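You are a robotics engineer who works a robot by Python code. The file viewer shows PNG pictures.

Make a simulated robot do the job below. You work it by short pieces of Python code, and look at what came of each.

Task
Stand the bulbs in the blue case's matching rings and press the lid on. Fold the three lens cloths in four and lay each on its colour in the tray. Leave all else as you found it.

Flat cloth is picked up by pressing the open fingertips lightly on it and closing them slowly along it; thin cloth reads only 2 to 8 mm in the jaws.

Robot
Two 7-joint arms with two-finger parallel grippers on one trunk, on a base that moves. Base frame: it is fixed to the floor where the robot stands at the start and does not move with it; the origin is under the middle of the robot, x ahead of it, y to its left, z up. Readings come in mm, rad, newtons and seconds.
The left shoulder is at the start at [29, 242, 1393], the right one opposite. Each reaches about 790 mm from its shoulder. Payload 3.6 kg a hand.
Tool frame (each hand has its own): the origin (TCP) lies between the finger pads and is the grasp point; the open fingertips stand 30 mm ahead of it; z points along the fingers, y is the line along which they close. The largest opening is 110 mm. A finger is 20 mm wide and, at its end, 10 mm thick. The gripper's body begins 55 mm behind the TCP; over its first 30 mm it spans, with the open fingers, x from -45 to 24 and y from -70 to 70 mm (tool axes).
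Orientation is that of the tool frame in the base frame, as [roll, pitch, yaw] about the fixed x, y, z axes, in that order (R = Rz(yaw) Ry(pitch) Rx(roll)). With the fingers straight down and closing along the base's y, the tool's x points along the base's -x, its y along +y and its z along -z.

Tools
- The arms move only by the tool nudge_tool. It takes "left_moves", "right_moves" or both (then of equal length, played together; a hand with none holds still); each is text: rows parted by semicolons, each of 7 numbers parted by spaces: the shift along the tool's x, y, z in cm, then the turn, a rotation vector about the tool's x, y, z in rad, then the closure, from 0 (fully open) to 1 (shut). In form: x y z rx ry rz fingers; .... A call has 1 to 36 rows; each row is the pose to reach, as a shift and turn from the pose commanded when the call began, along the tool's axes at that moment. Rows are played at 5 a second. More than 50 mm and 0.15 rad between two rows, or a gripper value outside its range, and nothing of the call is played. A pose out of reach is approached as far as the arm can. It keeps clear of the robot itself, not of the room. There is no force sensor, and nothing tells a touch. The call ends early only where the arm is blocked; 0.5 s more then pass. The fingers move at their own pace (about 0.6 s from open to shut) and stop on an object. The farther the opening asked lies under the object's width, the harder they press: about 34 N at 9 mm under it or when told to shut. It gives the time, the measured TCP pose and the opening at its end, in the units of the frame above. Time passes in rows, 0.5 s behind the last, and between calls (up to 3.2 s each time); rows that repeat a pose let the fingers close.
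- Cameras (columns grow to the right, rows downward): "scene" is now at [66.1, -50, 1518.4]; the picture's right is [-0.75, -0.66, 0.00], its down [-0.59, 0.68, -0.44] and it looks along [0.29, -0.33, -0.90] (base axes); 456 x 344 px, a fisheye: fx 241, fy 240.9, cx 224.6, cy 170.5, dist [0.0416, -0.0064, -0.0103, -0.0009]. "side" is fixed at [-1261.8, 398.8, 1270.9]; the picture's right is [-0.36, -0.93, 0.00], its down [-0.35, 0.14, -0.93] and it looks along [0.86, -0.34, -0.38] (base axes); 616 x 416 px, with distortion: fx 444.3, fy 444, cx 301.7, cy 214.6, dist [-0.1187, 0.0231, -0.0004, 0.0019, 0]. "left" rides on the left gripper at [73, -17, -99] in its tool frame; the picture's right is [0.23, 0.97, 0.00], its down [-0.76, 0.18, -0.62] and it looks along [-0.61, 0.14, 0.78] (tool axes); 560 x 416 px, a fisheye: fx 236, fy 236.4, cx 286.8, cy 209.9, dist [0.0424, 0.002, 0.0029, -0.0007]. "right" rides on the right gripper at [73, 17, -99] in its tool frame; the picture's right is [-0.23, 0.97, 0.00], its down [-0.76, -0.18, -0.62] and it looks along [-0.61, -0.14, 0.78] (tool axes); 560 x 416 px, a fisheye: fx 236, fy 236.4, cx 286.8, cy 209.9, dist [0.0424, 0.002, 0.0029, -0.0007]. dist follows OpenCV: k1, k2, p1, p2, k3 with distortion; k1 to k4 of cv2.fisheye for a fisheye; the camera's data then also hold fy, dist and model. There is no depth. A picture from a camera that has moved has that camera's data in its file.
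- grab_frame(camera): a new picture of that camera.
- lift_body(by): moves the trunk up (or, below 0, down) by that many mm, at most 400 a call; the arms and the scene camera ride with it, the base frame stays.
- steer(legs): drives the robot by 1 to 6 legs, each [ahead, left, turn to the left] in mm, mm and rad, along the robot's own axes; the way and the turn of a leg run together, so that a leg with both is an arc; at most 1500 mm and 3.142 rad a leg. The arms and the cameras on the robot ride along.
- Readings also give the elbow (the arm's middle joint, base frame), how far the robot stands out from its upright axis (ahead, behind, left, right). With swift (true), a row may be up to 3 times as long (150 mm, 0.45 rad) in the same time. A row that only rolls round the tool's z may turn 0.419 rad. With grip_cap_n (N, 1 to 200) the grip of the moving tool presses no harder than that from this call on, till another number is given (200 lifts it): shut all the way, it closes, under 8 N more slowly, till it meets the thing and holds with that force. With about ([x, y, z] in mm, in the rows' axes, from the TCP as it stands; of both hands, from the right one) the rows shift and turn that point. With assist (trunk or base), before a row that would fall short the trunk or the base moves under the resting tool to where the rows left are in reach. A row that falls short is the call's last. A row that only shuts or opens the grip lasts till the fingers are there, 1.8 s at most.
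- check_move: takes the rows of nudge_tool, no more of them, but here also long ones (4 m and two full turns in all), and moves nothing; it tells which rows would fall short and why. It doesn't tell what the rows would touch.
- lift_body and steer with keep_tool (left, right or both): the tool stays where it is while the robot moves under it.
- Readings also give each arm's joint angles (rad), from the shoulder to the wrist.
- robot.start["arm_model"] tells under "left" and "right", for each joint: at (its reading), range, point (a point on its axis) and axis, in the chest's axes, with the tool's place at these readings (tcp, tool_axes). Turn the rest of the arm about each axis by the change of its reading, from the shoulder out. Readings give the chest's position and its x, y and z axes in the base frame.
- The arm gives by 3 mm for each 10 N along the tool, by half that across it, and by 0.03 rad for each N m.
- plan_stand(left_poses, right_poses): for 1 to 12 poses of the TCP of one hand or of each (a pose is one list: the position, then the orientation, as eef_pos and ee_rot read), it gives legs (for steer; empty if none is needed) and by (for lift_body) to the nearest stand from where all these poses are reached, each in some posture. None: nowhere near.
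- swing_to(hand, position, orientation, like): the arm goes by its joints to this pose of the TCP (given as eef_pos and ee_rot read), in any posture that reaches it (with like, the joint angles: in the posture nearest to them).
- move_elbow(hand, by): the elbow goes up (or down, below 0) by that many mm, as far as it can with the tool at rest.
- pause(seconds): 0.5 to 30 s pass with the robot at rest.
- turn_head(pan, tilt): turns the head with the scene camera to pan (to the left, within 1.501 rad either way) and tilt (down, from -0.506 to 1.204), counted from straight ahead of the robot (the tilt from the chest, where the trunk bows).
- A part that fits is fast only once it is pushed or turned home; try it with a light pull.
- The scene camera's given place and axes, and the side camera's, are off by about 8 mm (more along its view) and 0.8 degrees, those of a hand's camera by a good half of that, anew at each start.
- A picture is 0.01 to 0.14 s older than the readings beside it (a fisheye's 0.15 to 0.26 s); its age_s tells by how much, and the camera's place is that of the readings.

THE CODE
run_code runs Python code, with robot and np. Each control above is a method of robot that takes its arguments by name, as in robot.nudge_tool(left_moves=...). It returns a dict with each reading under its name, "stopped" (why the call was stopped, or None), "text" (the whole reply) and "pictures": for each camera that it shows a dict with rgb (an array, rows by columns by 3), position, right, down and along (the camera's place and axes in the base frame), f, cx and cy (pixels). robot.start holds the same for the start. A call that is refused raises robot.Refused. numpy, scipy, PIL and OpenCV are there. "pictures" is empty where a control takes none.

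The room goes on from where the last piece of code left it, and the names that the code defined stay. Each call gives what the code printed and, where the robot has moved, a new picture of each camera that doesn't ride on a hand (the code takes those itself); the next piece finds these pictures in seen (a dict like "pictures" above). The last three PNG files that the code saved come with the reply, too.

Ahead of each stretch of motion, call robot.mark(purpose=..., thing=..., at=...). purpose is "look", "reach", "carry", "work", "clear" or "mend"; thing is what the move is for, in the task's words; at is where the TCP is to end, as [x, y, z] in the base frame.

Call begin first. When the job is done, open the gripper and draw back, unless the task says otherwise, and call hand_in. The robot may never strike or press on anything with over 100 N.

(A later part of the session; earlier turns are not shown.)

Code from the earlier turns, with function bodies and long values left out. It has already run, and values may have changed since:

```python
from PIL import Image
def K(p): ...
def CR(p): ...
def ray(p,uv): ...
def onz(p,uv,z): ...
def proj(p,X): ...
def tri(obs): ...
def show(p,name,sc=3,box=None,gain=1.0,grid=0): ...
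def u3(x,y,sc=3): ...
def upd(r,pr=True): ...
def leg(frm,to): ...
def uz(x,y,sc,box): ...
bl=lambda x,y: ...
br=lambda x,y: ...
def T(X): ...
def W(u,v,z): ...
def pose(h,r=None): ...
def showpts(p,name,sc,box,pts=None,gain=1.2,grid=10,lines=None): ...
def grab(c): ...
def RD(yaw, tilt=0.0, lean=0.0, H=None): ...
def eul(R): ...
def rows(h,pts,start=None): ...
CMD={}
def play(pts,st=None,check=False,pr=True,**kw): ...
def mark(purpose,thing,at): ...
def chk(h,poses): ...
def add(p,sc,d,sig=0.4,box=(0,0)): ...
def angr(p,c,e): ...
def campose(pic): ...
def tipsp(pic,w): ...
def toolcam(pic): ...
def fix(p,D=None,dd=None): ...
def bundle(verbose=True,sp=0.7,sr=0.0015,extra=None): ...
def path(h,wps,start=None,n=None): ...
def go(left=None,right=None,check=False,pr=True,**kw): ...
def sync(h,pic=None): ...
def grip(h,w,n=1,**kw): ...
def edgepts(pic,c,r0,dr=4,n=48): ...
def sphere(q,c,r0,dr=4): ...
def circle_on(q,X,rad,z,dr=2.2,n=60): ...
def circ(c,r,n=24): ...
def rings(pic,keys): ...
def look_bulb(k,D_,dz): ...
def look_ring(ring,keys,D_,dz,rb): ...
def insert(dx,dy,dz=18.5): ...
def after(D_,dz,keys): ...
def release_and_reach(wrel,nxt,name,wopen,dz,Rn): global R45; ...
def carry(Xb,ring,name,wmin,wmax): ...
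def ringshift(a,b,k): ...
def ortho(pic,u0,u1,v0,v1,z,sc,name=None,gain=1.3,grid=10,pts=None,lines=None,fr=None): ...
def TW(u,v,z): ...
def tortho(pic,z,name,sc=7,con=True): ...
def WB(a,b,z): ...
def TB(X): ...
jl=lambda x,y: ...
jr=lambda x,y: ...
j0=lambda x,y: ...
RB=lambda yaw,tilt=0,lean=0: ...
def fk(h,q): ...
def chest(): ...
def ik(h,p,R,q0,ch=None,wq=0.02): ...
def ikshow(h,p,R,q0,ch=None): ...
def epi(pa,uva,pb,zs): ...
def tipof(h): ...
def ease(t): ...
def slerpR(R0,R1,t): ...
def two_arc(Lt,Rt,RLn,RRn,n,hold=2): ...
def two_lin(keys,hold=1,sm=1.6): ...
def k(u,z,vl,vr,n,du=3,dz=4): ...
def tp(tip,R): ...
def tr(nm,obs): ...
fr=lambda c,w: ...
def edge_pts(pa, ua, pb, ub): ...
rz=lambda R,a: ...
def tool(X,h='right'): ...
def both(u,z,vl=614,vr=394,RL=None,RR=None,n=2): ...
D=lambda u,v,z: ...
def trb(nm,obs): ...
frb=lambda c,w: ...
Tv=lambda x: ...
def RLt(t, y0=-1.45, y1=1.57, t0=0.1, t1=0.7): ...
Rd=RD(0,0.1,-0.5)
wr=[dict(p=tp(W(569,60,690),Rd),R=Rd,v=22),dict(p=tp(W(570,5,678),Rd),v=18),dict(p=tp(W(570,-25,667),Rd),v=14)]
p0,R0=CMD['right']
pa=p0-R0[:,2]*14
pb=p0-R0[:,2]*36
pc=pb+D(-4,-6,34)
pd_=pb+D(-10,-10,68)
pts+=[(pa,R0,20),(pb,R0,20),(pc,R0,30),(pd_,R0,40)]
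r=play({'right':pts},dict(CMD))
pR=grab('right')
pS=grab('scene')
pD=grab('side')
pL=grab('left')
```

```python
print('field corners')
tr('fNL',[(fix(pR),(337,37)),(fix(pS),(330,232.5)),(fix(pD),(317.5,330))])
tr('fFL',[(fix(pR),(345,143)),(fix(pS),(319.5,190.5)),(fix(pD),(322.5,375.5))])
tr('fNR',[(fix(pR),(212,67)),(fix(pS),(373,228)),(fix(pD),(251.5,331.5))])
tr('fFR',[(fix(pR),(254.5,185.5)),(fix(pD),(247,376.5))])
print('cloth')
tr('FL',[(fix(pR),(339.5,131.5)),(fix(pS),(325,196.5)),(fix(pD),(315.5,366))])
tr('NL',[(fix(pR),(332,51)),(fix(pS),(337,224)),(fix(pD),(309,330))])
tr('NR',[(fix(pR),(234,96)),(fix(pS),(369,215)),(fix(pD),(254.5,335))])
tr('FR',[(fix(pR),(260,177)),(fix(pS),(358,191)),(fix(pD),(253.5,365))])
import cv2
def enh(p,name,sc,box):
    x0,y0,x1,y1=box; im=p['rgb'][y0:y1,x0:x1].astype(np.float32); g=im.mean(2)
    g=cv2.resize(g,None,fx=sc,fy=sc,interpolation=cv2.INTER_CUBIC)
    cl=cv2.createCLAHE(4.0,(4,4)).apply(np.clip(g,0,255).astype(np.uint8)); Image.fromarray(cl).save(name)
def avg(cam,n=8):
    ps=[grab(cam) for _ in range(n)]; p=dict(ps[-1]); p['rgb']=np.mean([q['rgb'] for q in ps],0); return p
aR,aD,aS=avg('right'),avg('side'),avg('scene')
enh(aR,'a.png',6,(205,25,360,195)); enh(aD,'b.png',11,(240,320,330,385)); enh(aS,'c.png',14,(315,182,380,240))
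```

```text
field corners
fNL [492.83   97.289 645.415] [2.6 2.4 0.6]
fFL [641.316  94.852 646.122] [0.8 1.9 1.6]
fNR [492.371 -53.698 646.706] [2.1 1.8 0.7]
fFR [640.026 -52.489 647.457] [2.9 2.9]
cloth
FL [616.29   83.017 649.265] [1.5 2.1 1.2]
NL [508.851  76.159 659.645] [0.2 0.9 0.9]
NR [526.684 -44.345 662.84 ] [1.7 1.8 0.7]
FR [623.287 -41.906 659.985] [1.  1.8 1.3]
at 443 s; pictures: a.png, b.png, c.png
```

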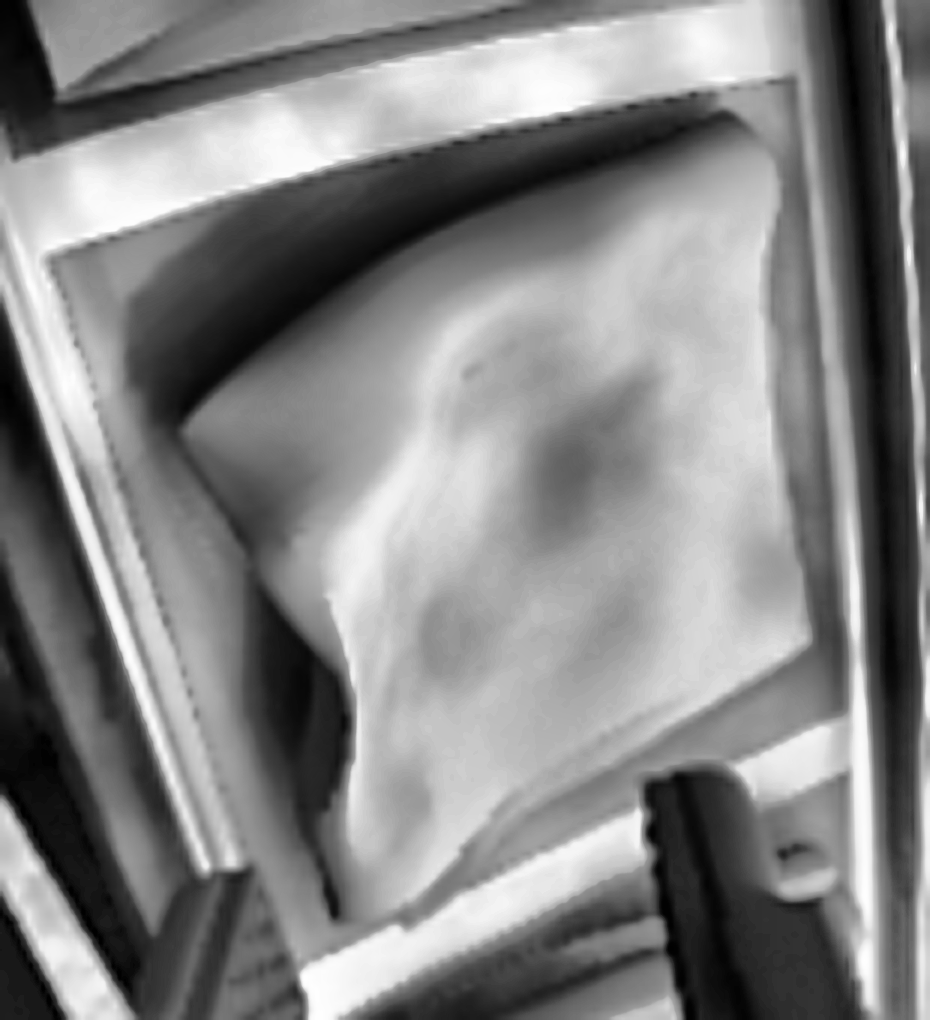

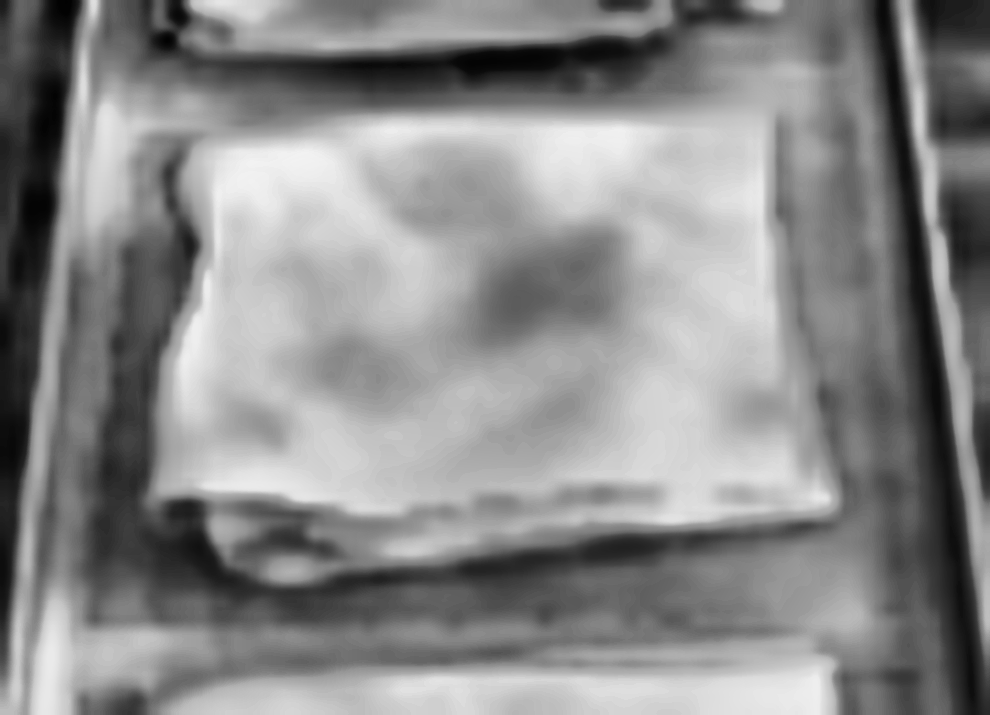

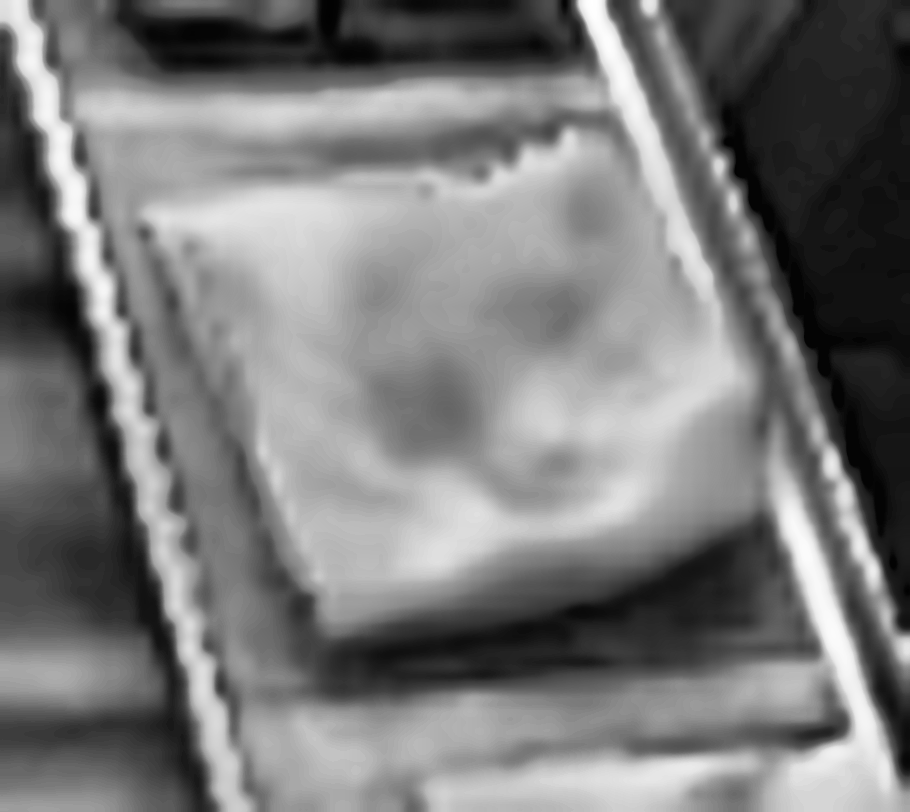

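```python
tr('spot',[(fix(pR),(283,86.5)),(fix(pS),(355,215))])
print('right crease lip'); e=edge_pts(fix(pR),[(247,117),(258,129),(263,143),(260,157),(259,170)],fix(pD),[(257,334),(258,342),(257,346),(255,352),(254,360),(253.5,365)])
for x in (262,270,280,290,300,308):
    y={262:331.3,270:329.5}.get(x,329.5)
    print(x,[T(onz(fix(pD),(x,y),z))[0].round()[:2] for z in (660,665,670,675)])
# the same low view for the orange cloth's near edge
for x in (280,290,300):
    print('orange',x,[T(onz(fix(pD),(x,290.3),z))[0].round()[:2] for z in (660,665,670,675)])
ortho(aS,320,830,-90,130,655,2,'a.png',1.1,20)
```

```text
spot [532.301   6.879 663.002] [0.2 0.2]
right crease lip
[550.794 -37.038 659.209] 0.0
[558.176 -36.376 681.199] 0.0
[574.792 -34.761 679.556] 0.0
[592.25  -39.548 671.982] 0.0
[612.556 -42.133 662.275] 0.0
262 [array([510., -29.]), array([517., -29.]), array([524., -28.]), array([530., -28.])]
270 [array([504., -11.]), array([511., -11.]), array([518., -11.]), array([524., -10.])]
280 [array([505.,  11.]), array([512.,  12.]), array([519.,  12.]), array([525.,  12.])]
290 [array([506.,  34.]), array([513.,  34.]), array([520.,  34.]), array([526.,  34.])]
300 [array([507.,  57.]), array([514.,  56.]), array([521.,  56.]), array([527.,  56.])]
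308 [array([508.,  75.]), array([515.,  74.]), array([522.,  74.]), array([528.,  73.])]
orange 280 [array([338.,  12.]), array([346.,  12.]), array([354.,  12.]), array([362.,  12.])]
orange 290 [array([340.,  38.]), array([348.,  38.]), array([356.,  37.]), array([364.,  37.])]
orange 300 [array([341.,  64.]), array([349.,  63.]), array([357.,  63.]), array([365.,  63.])]
code41:10: RuntimeWarning: invalid value encountered in power
  im=np.clip(255*(im/255.)**(1/gain),0,255).astype(np.uint8)
code41:10: RuntimeWarning: invalid value encountered in cast
  im=np.clip(255*(im/255.)**(1/gain),0,255).astype(np.uint8)
at 443 s; pictures: a.png
```

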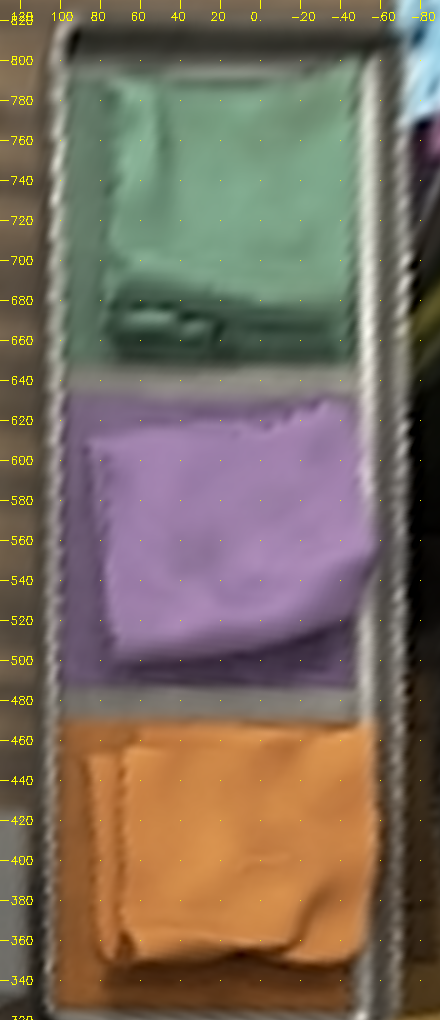

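```python
print(T(np.array(fix(pR)['position'])),T(np.array(fix(pS)['position'])),T(np.array(fix(pD)['position'])))
aS['rgb']=np.clip(aS['rgb'],0,255); aD['rgb']=np.clip(aD['rgb'],0,255)
show(aS,'a.png',16,(320,183,380,235),1.0,5); show(aD,'b.png',16,(243,322,293,380),0.8,5)
e=edge_pts(fix(pR),[(234,96),(247,117),(258,129),(263,143),(260,157),(259,170)],fix(pS),[(368.5,218),(369,208),(365,203),(362,197),(358,191)])
```

```text
[ 471.789 -100.882  881.162] [ 206.316  405.329 1242.312] [1330.304   26.3   1276.752]
[525.784 -43.44  658.899] 0.1
[544.237 -42.258 677.247] 0.1
[559.326 -35.535 678.574] 0.0
[576.026 -33.95  677.046] 0.0
[593.903 -38.685 669.067] 0.0
[613.475 -41.72  660.665] 0.1
at 443 s; pictures: a.png, b.png
```

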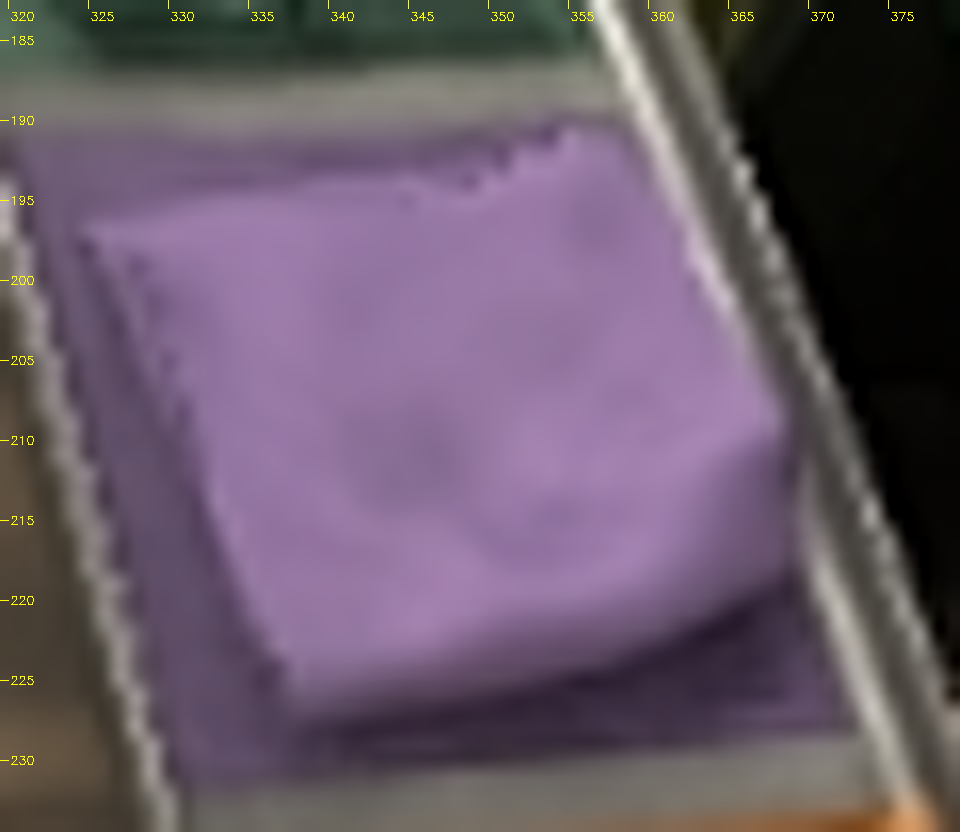

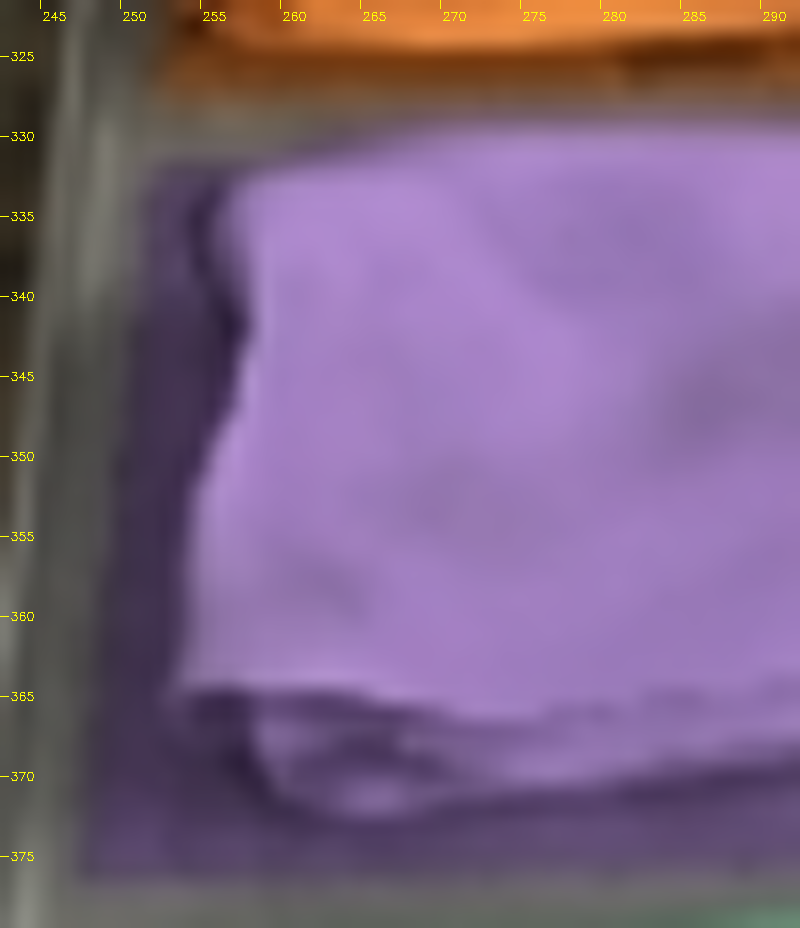

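```python
Rs=RD(1.57,0.2)
wr=[dict(p=tp(W(562,-30,722),Rs),R=Rs,w=22,v=25,om=0.24),dict(p=tp(W(562,-24,694),Rs),v=18)]
r=go(right=wr+[dict(p=tp(W(562,-33,655),Rs))],check=True)
if 'every row' in r['text']:
    mark('reach','purple lens cloth, raised crease',wr[-1]['p'])
    r=go(right=wr,swift=True)
    pR=grab('right'); pS=grab('scene'); pD=grab('side')
    show(pD,'a.png',8,(220,280,350,416),1.2,10); show(pR,'b.png',2,None,1.2,20)
```

```text
11 rows: every row is in reach
t 445.1 right at [562.245 -29.691 721.7  ] err [ 0.25   0.269 -1.702] roterr [-0.086 -0.23   0.303] w 21.7 stop None
at 445 s; pictures: scene, side, a.png, b.png
```

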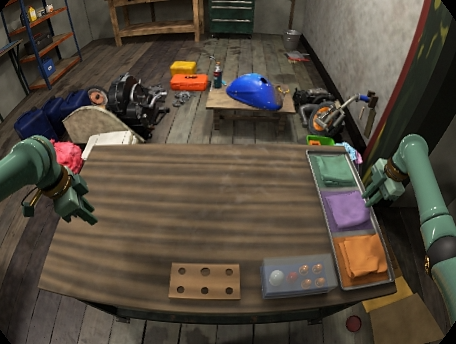

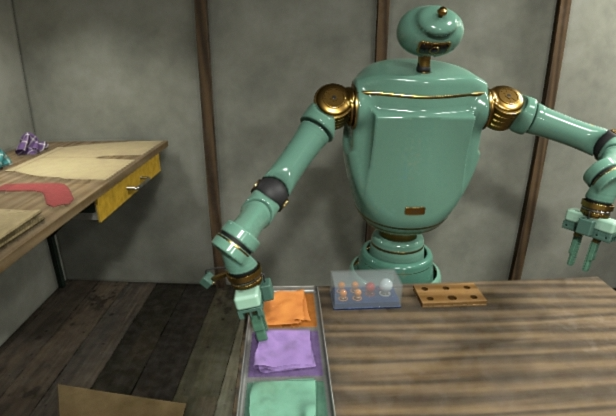

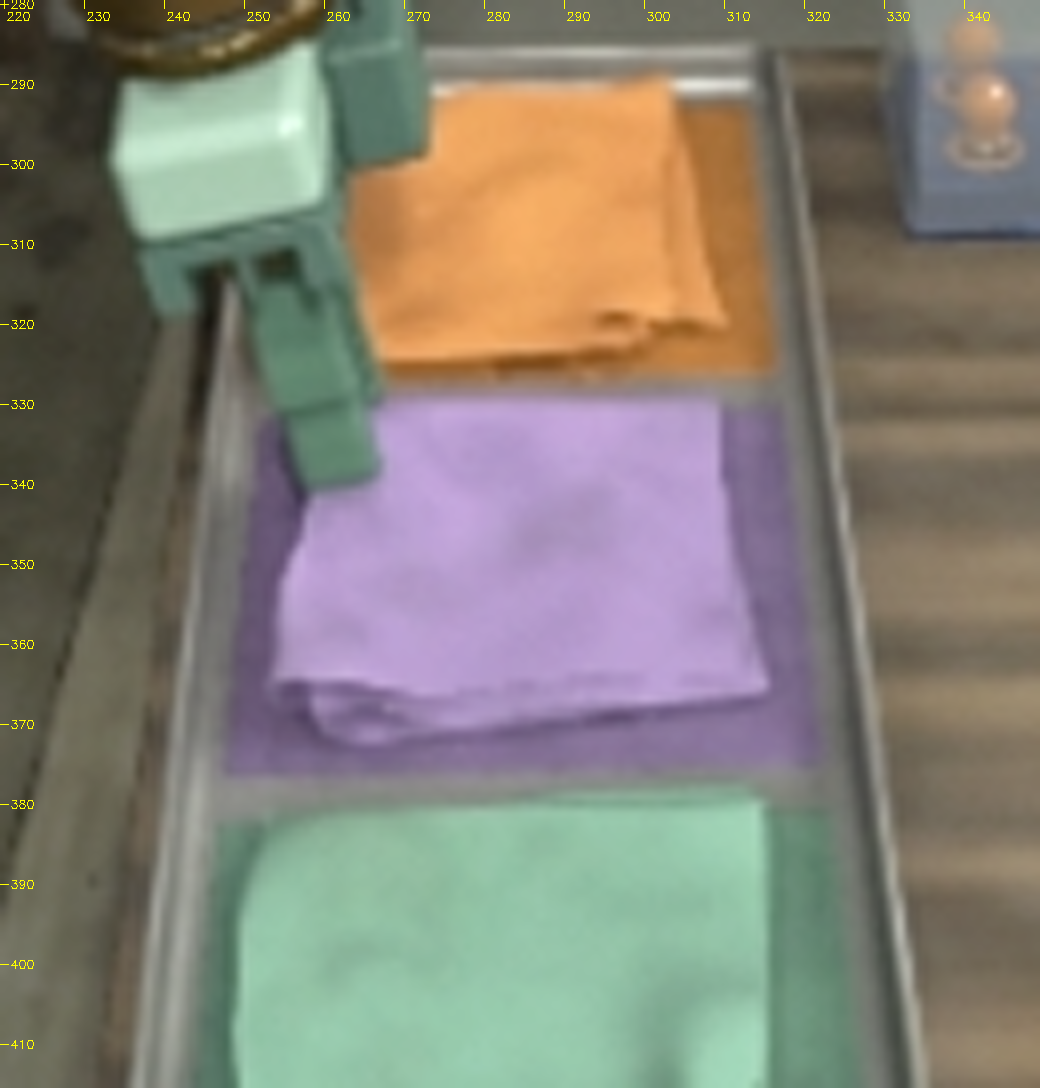

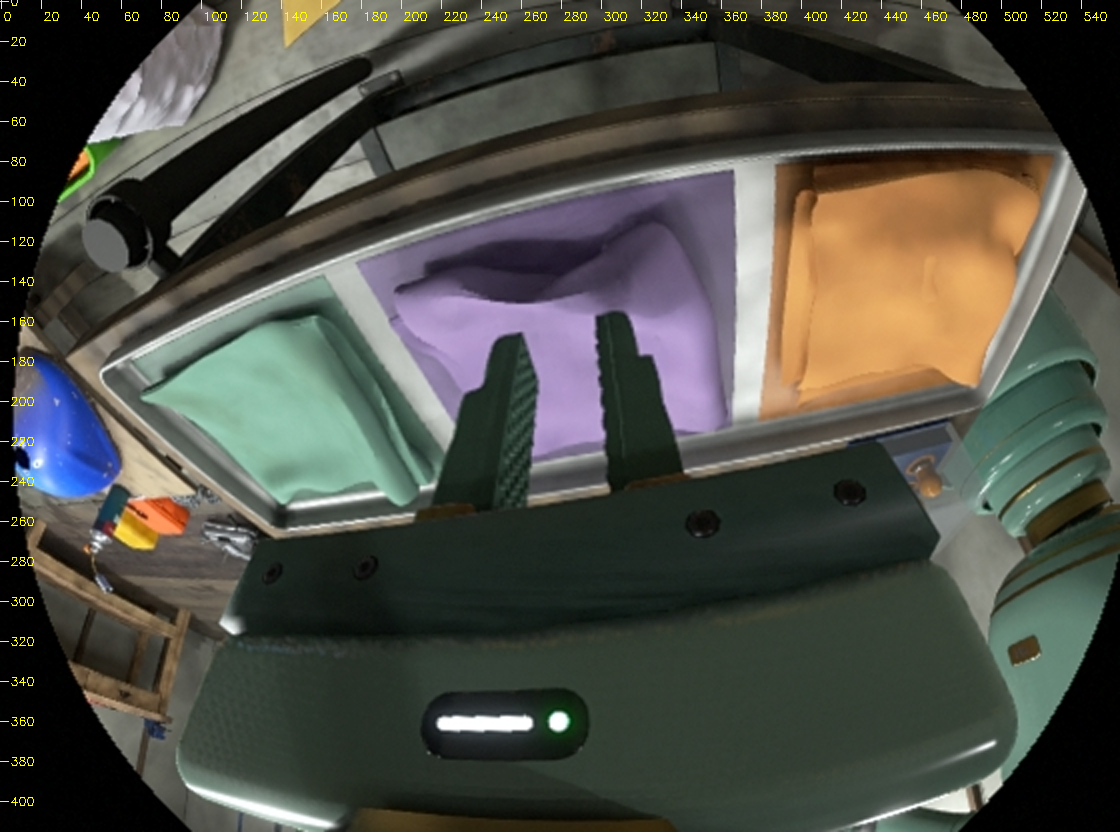

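```python
show(pR,'a.png',5,(170,85,380,240),1.5,10)
e=edge_pts(fix(pR),[(215,143),(235,145),(260,151),(285,146),(300,137),(310,125)],fix(aR),[(234,96),(247,117),(258,129),(263,143),(260,157),(259,170),(260,177)])
```

```text
[612.768 -34.333 646.647] 0.0
[598.468 -26.862 645.469] 0.0
[574.923 -31.919 670.035] 0.1
[556.455 -36.861 678.451] 0.1
[545.764 -41.905 679.666] 0.0
[537.973 -42.226 668.537] 0.1
at 445 s; pictures: a.png
```

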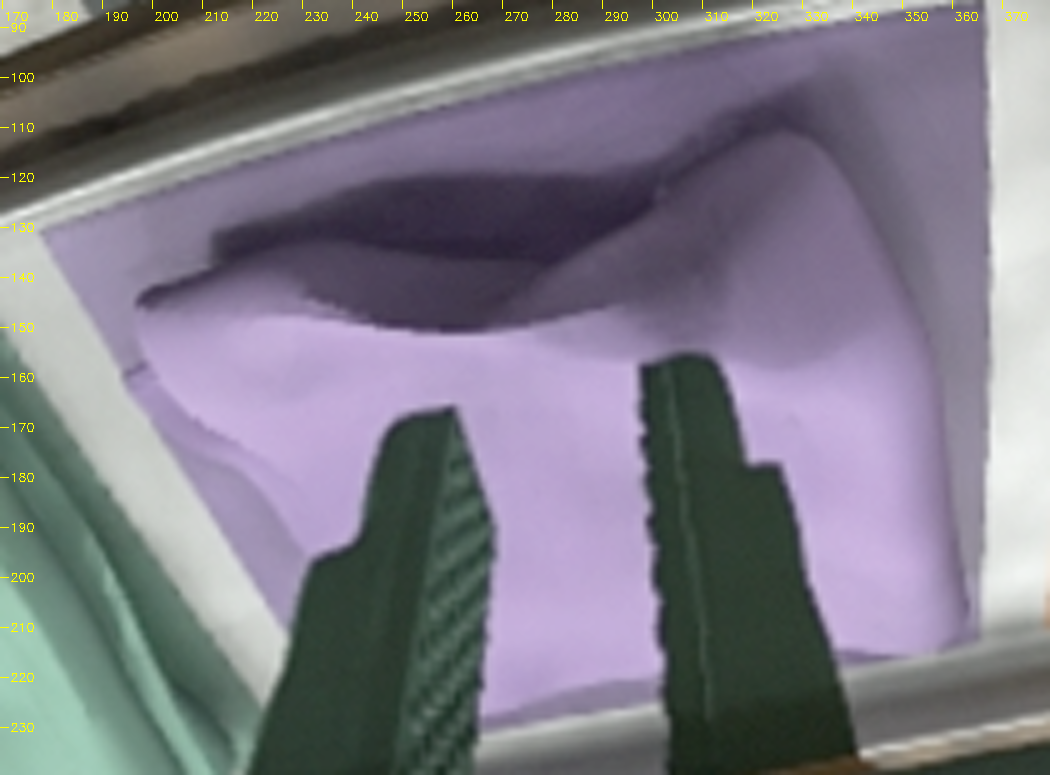

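```python
mark('work','purple lens cloth, smooth the crease',tp(W(558,-33,657),Rs))
pts=[(tp(W(562,-27,678),Rs),Rs,22),(tp(W(562,-31,664),Rs),Rs,22),(tp(W(562,-33,657.5),Rs),Rs,22),
     (tp(W(560.5,-33,657.5),Rs),Rs,30),(tp(W(559,-33,657.5),Rs),Rs,38),(tp(W(558,-33,657.5),Rs),Rs,46),(tp(W(558,-33,657.5),Rs),Rs,46),
     (tp(W(558,-33,672),Rs),Rs,46),(tp(W(558,-33,700),Rs),Rs,46),(tp(W(558,-33,722),Rs),Rs,46)]
r=play({'right':pts},dict(CMD))
pR=grab('right'); pS=grab('scene'); pD=grab('side')
show(pD,'a.png',8,(220,280,350,416),1.2,10); show(pR,'b.png',5,(170,75,380,240),1.3,10); show(pS,'c.png',7,(290,140,400,295),1.3,10)
```

```text
t 447.6 right at [557.164 -38.381 750.5  ] err [-0.831  0.579 -0.902] roterr [0.084 0.    0.247] w 46.2 stop None
at 448 s; pictures: scene, side, a.png, b.png, c.png
```

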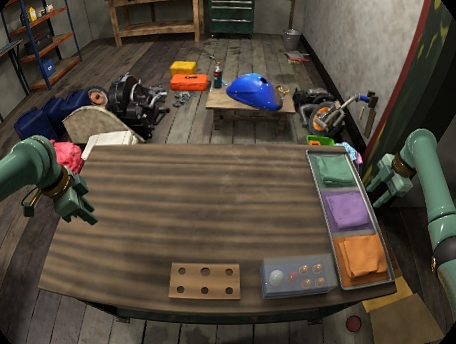

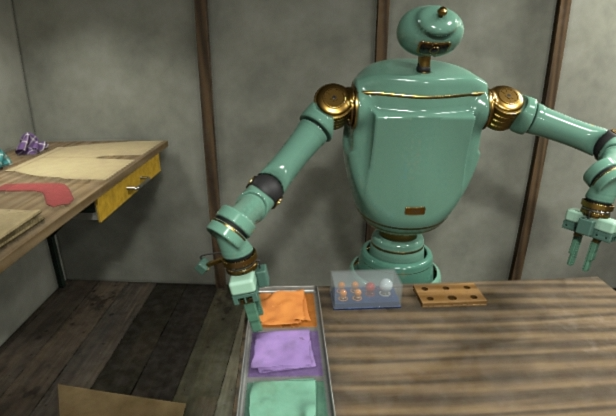

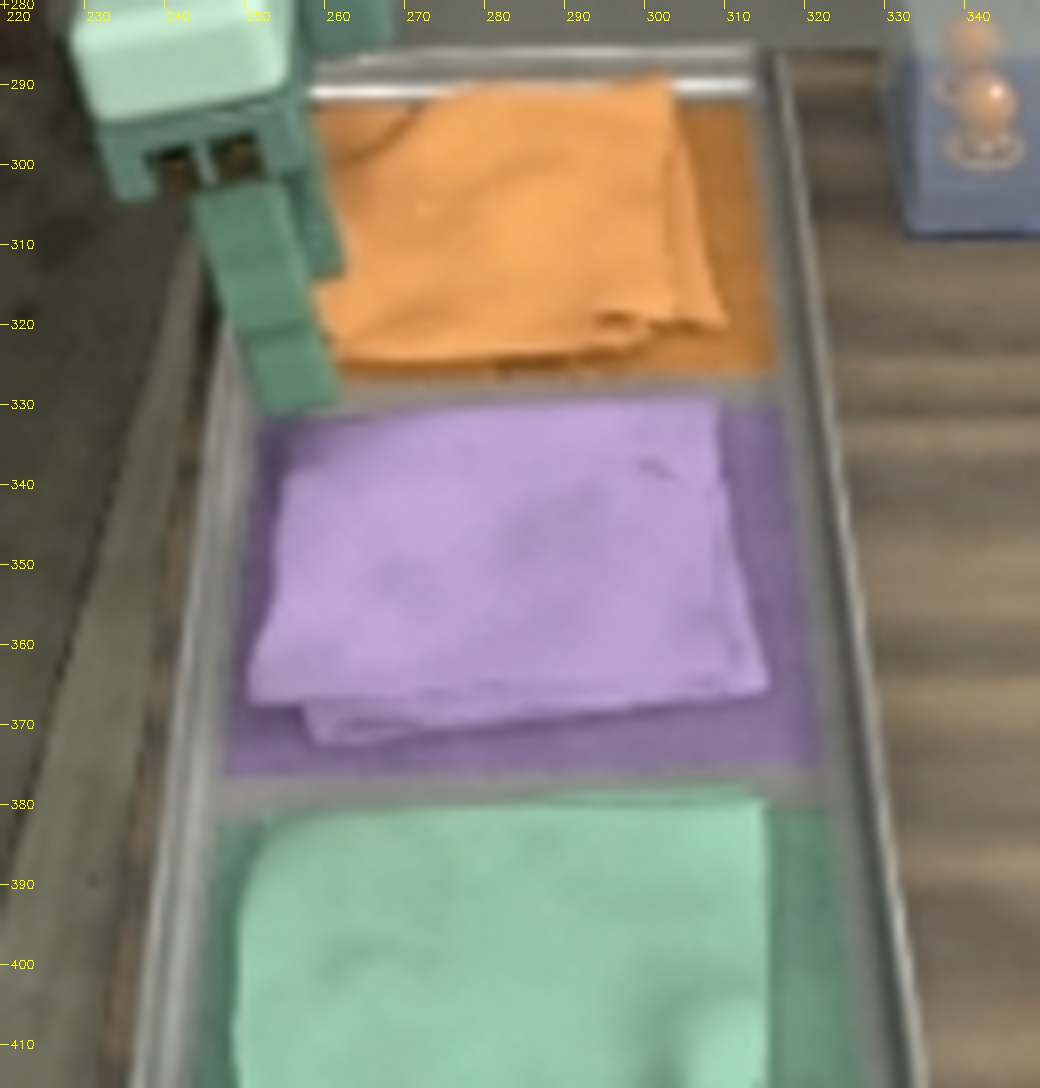

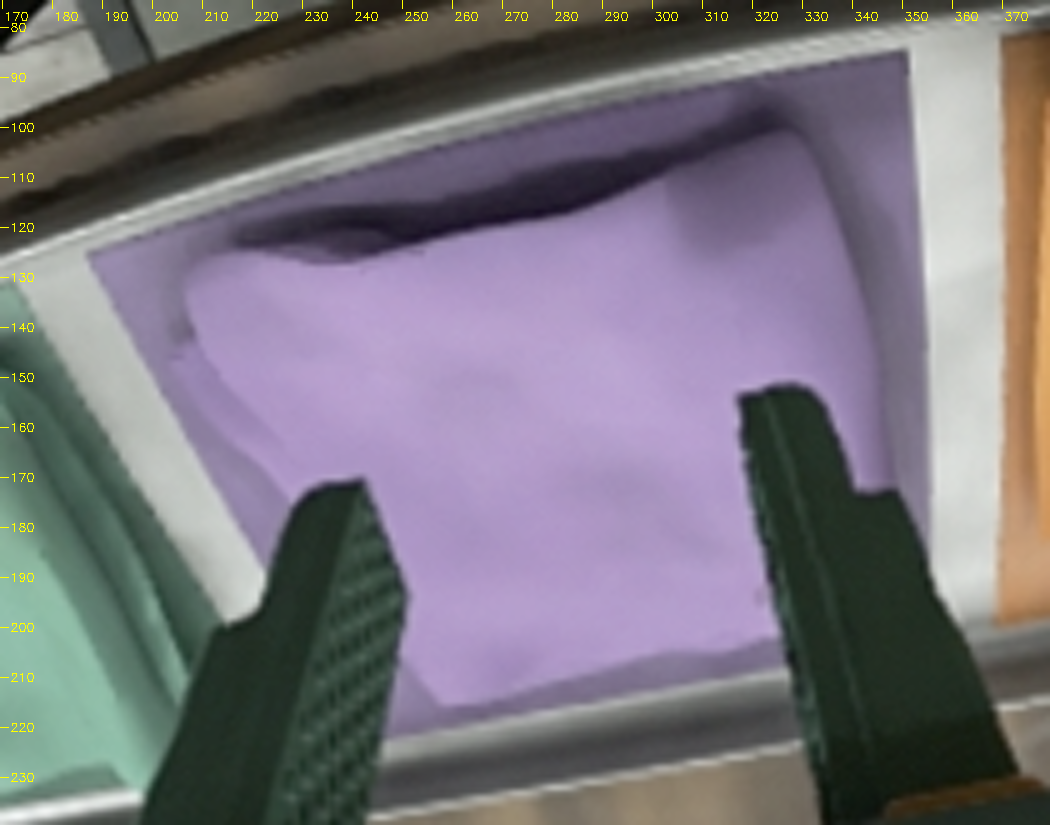

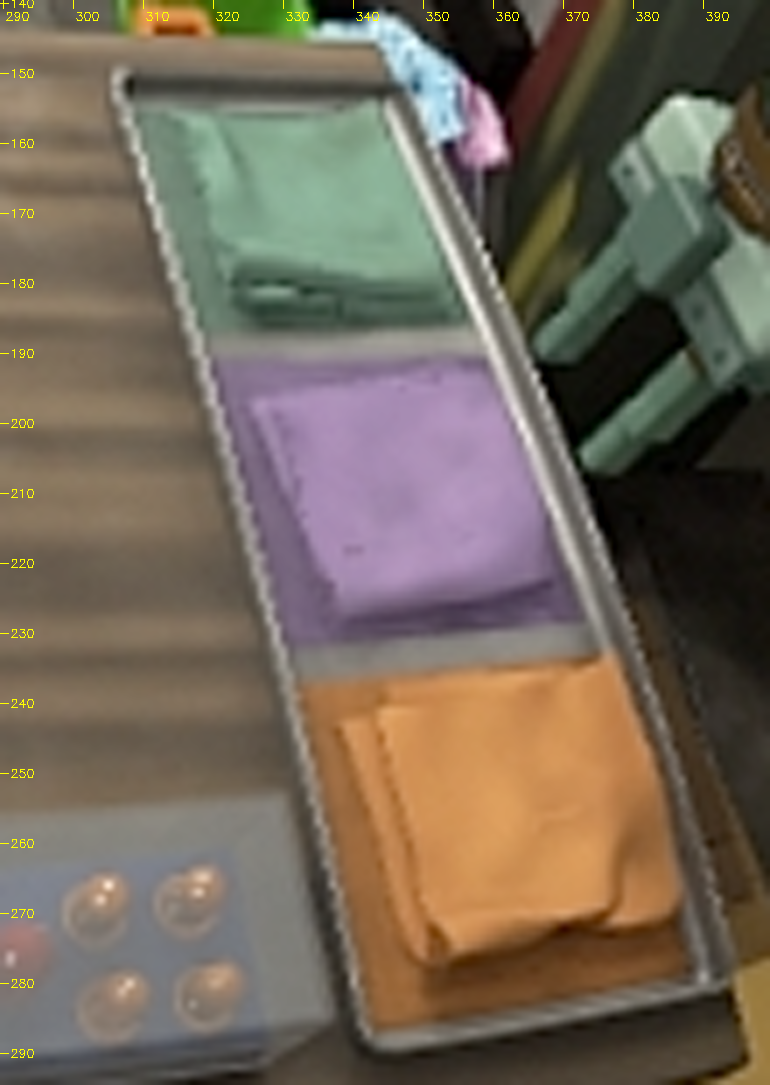

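```python
Rr_=RD(1.2,0.2); Rl_=CMD['left'][1]
wr=[dict(p=tp(W(520,-30,790),Rs),w=90,v=36),dict(p=tp(W(430,40,870),Rr_),R=Rr_,w=90,v=36)]
wl=[dict(p=tp(W(400,740,870),Rl_),w=90,v=30)]
r=go(left=wl,right=wr,check=True)
if 'every row' in r['text']:
    mark('clear','lens cloths and case',wr[-1]['p'])
    r=go(left=wl,right=wr)
aR,aD,aS=avg('right',4),avg('side',4),avg('scene',4)
for a_ in (aR,aD,aS): a_['rgb']=np.clip(a_['rgb'],0,255)
show(aR,'a.png',2,None,1.2,20); show(aD,'b.png',5,(230,255,500,416),1.1,10); show(aS,'c.png',3,None,1.2,20)
```

```text
8 rows: every row is in reach
t 449.6 left at [399.593 743.814 898.   ] err [ 2.076 -0.02  -1.65 ] roterr [ 0.128  0.277 -0.003] w 90.4 stop None
t 449.6 right at [428.127  36.479 897.4  ] err [ 0.287  2.034 -2.002] roterr [ 0.233 -0.114  0.135] w 89.6 stop None
at 450 s; pictures: scene, side, a.png, b.png, c.png
```

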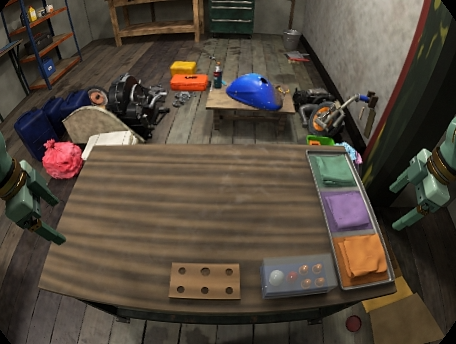

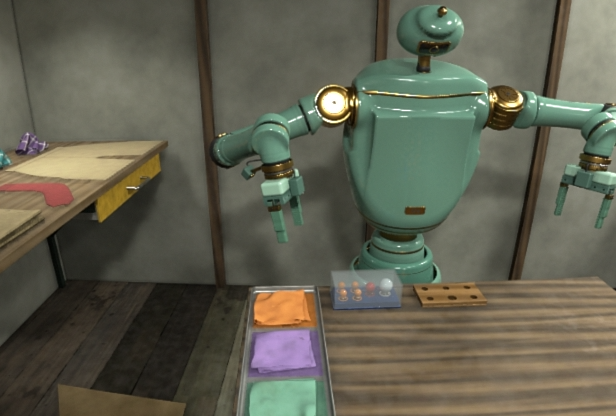

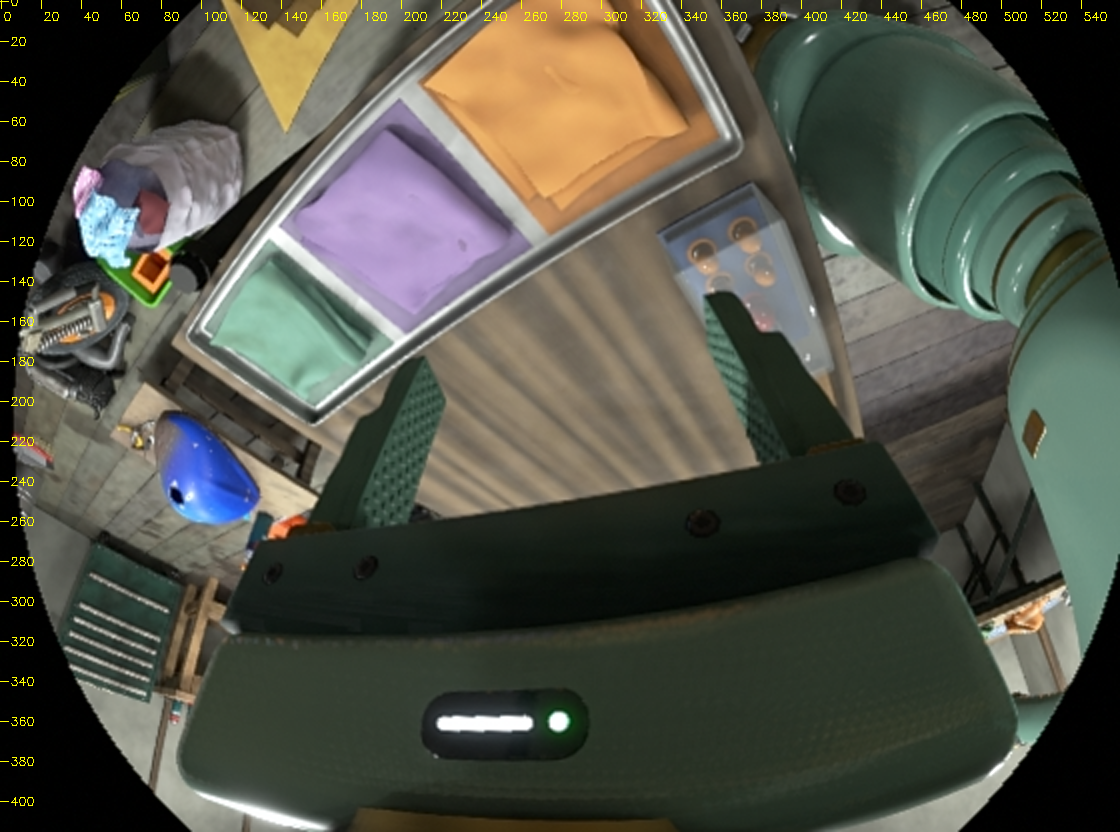

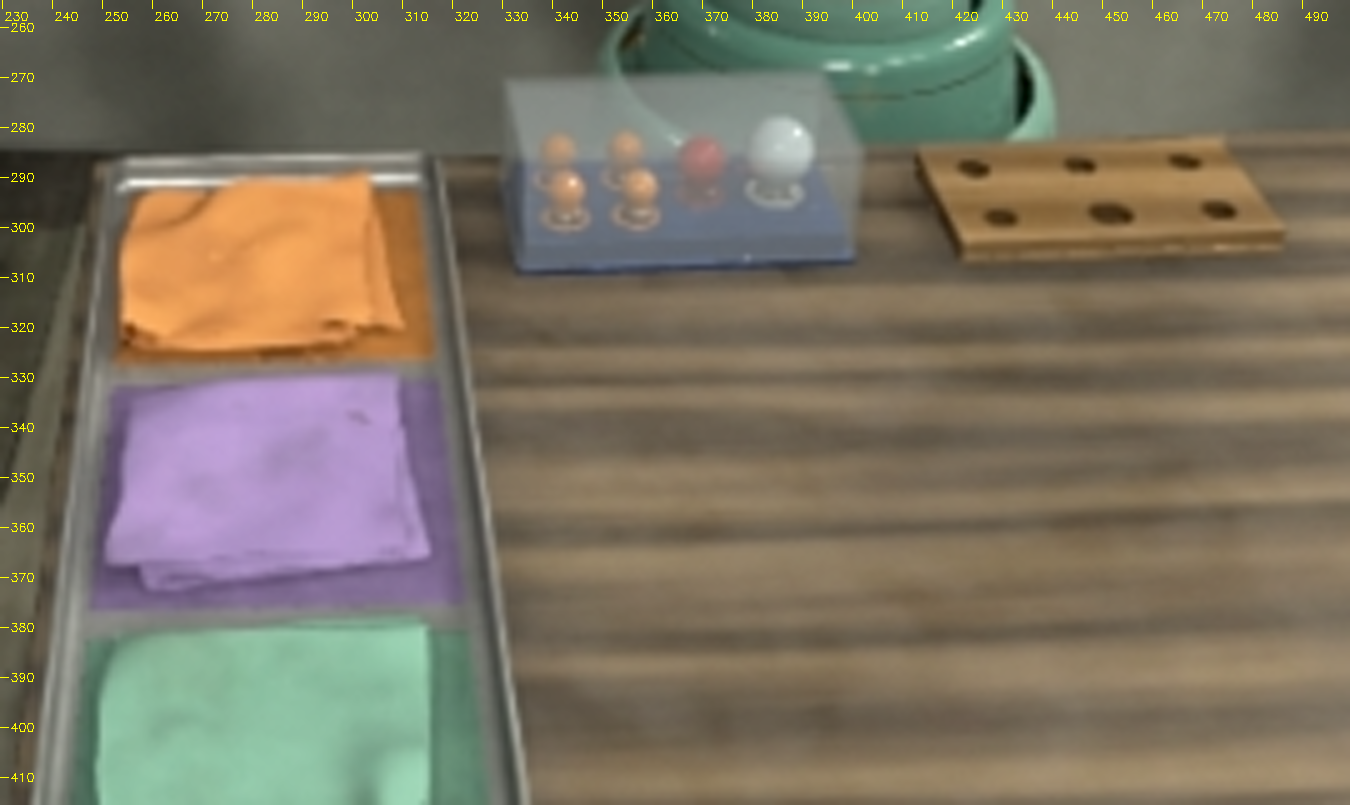

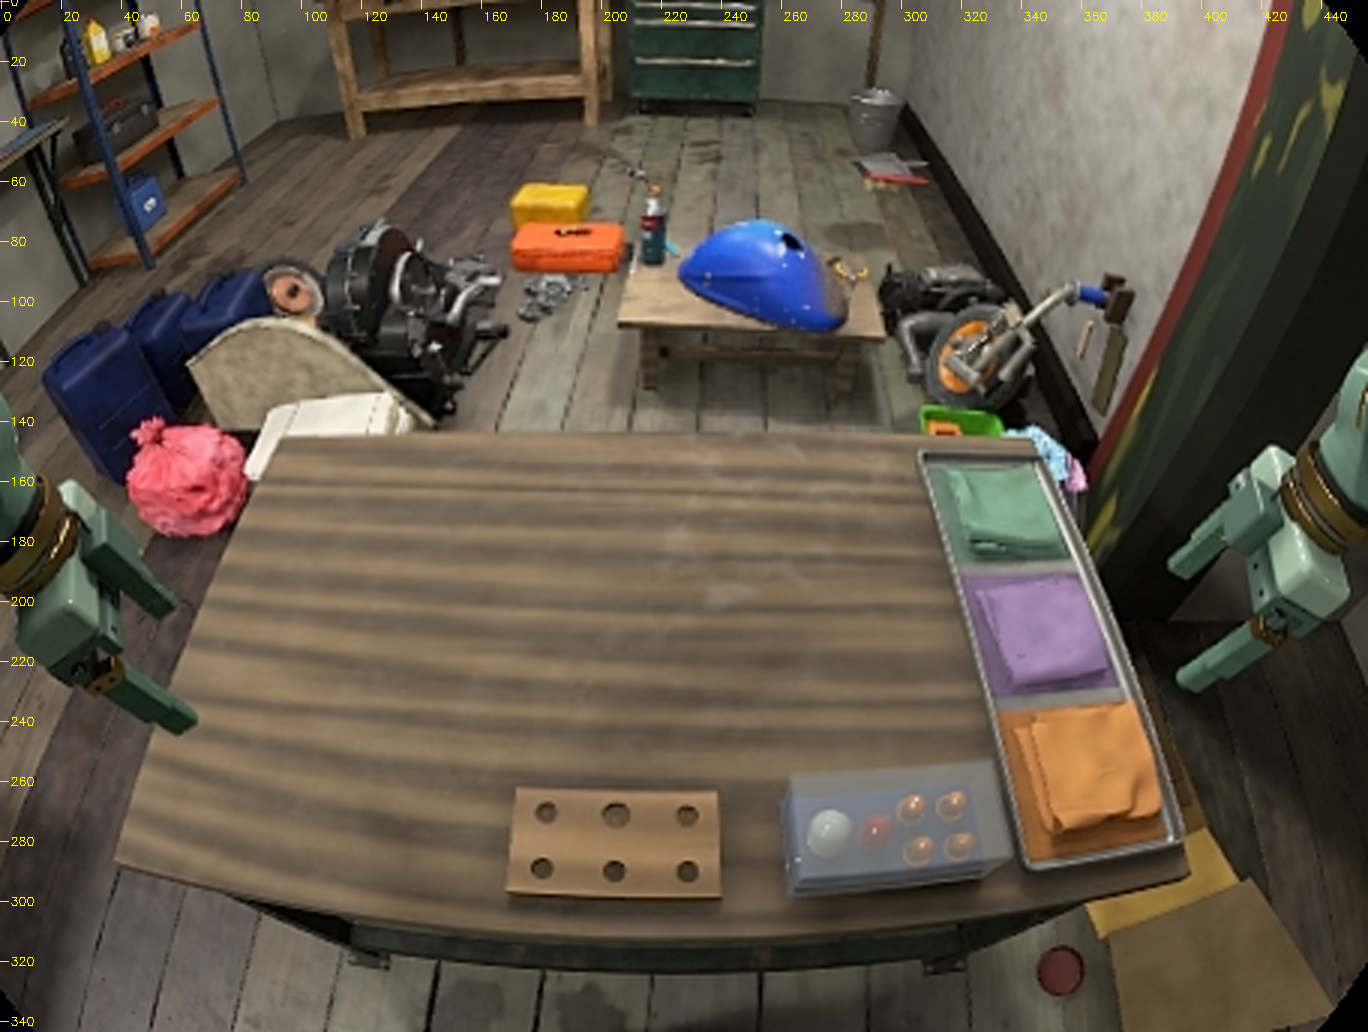

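```python
s0=robot.start['pictures']['side']['rgb']
Image.fromarray(np.vstack([cv2.resize(s0,None,fx=1.6,fy=1.6),cv2.resize(aD['rgb'].astype(np.uint8),None,fx=1.6,fy=1.6)])).save('a.png')
Image.fromarray(cv2.resize(robot.start['pictures']['scene']['rgb'],None,fx=2,fy=2)).save('b.png')
```

```text
at 450 s; pictures: a.png, b.png
```

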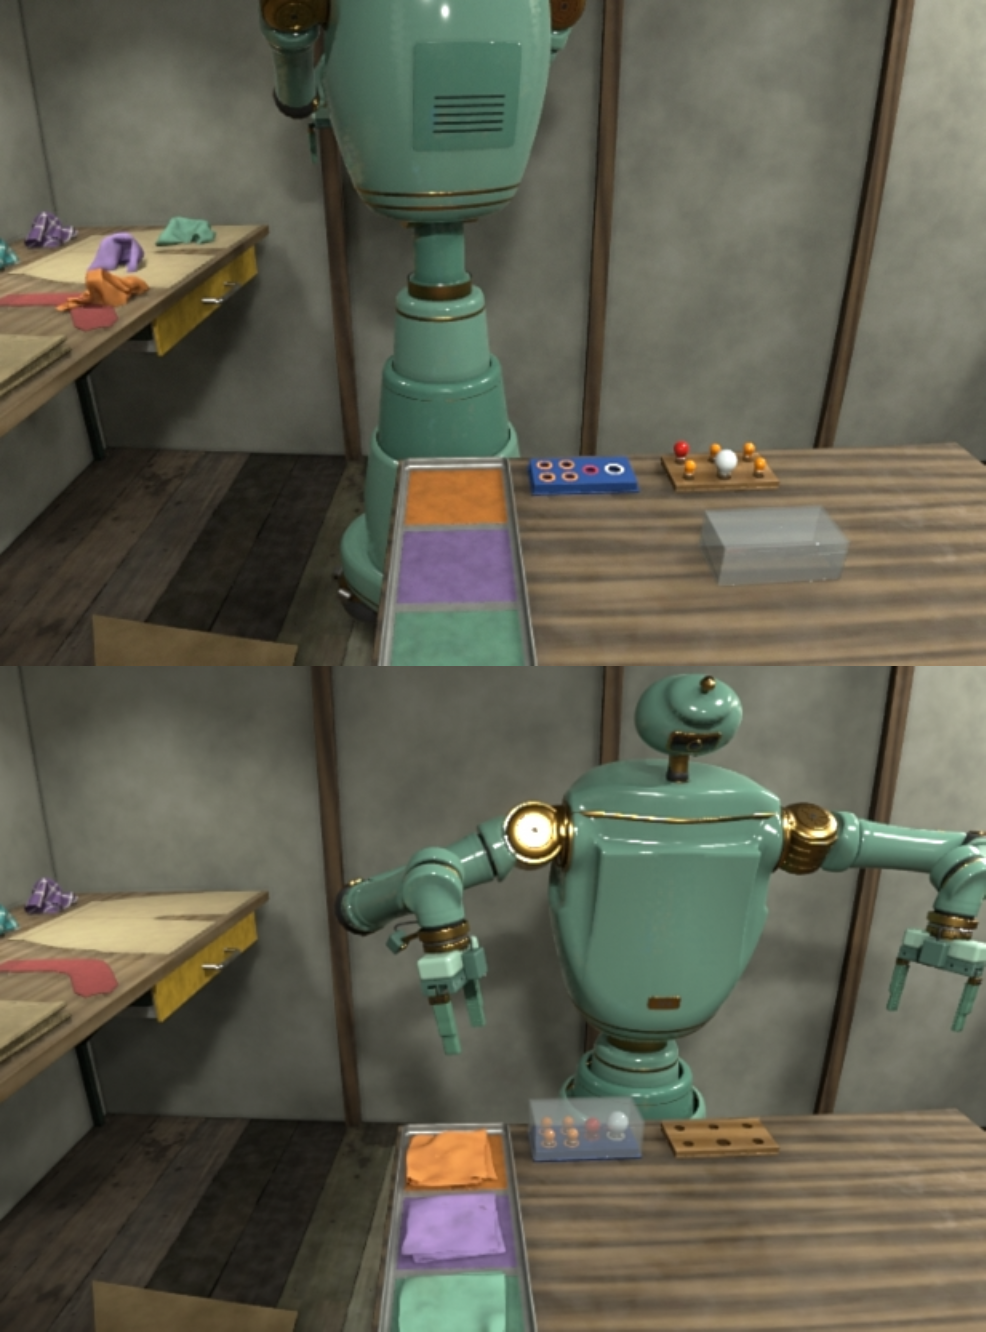

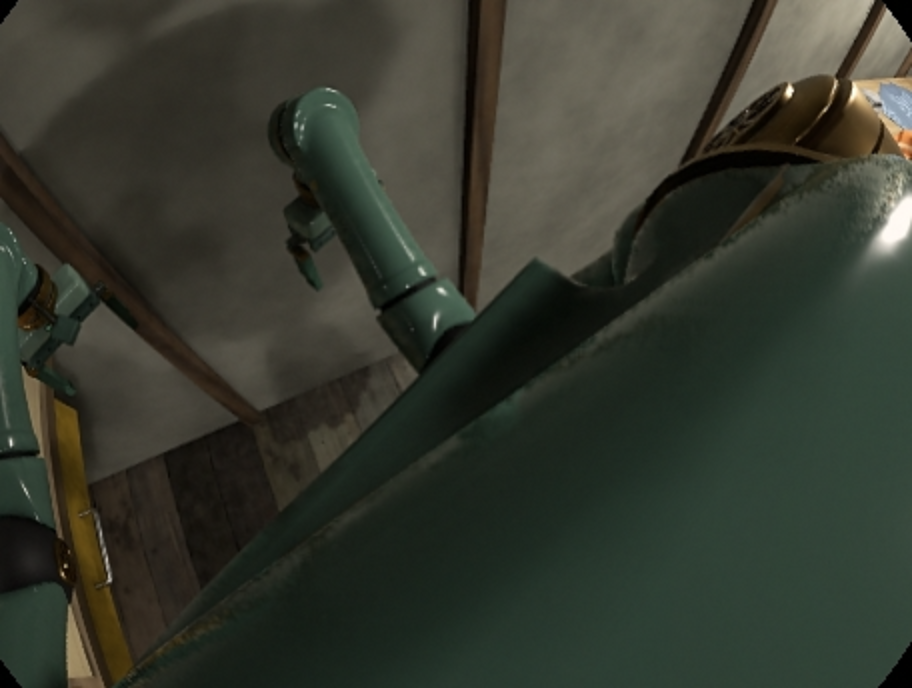

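Request:
hand_in()

```text
Handed in.
```

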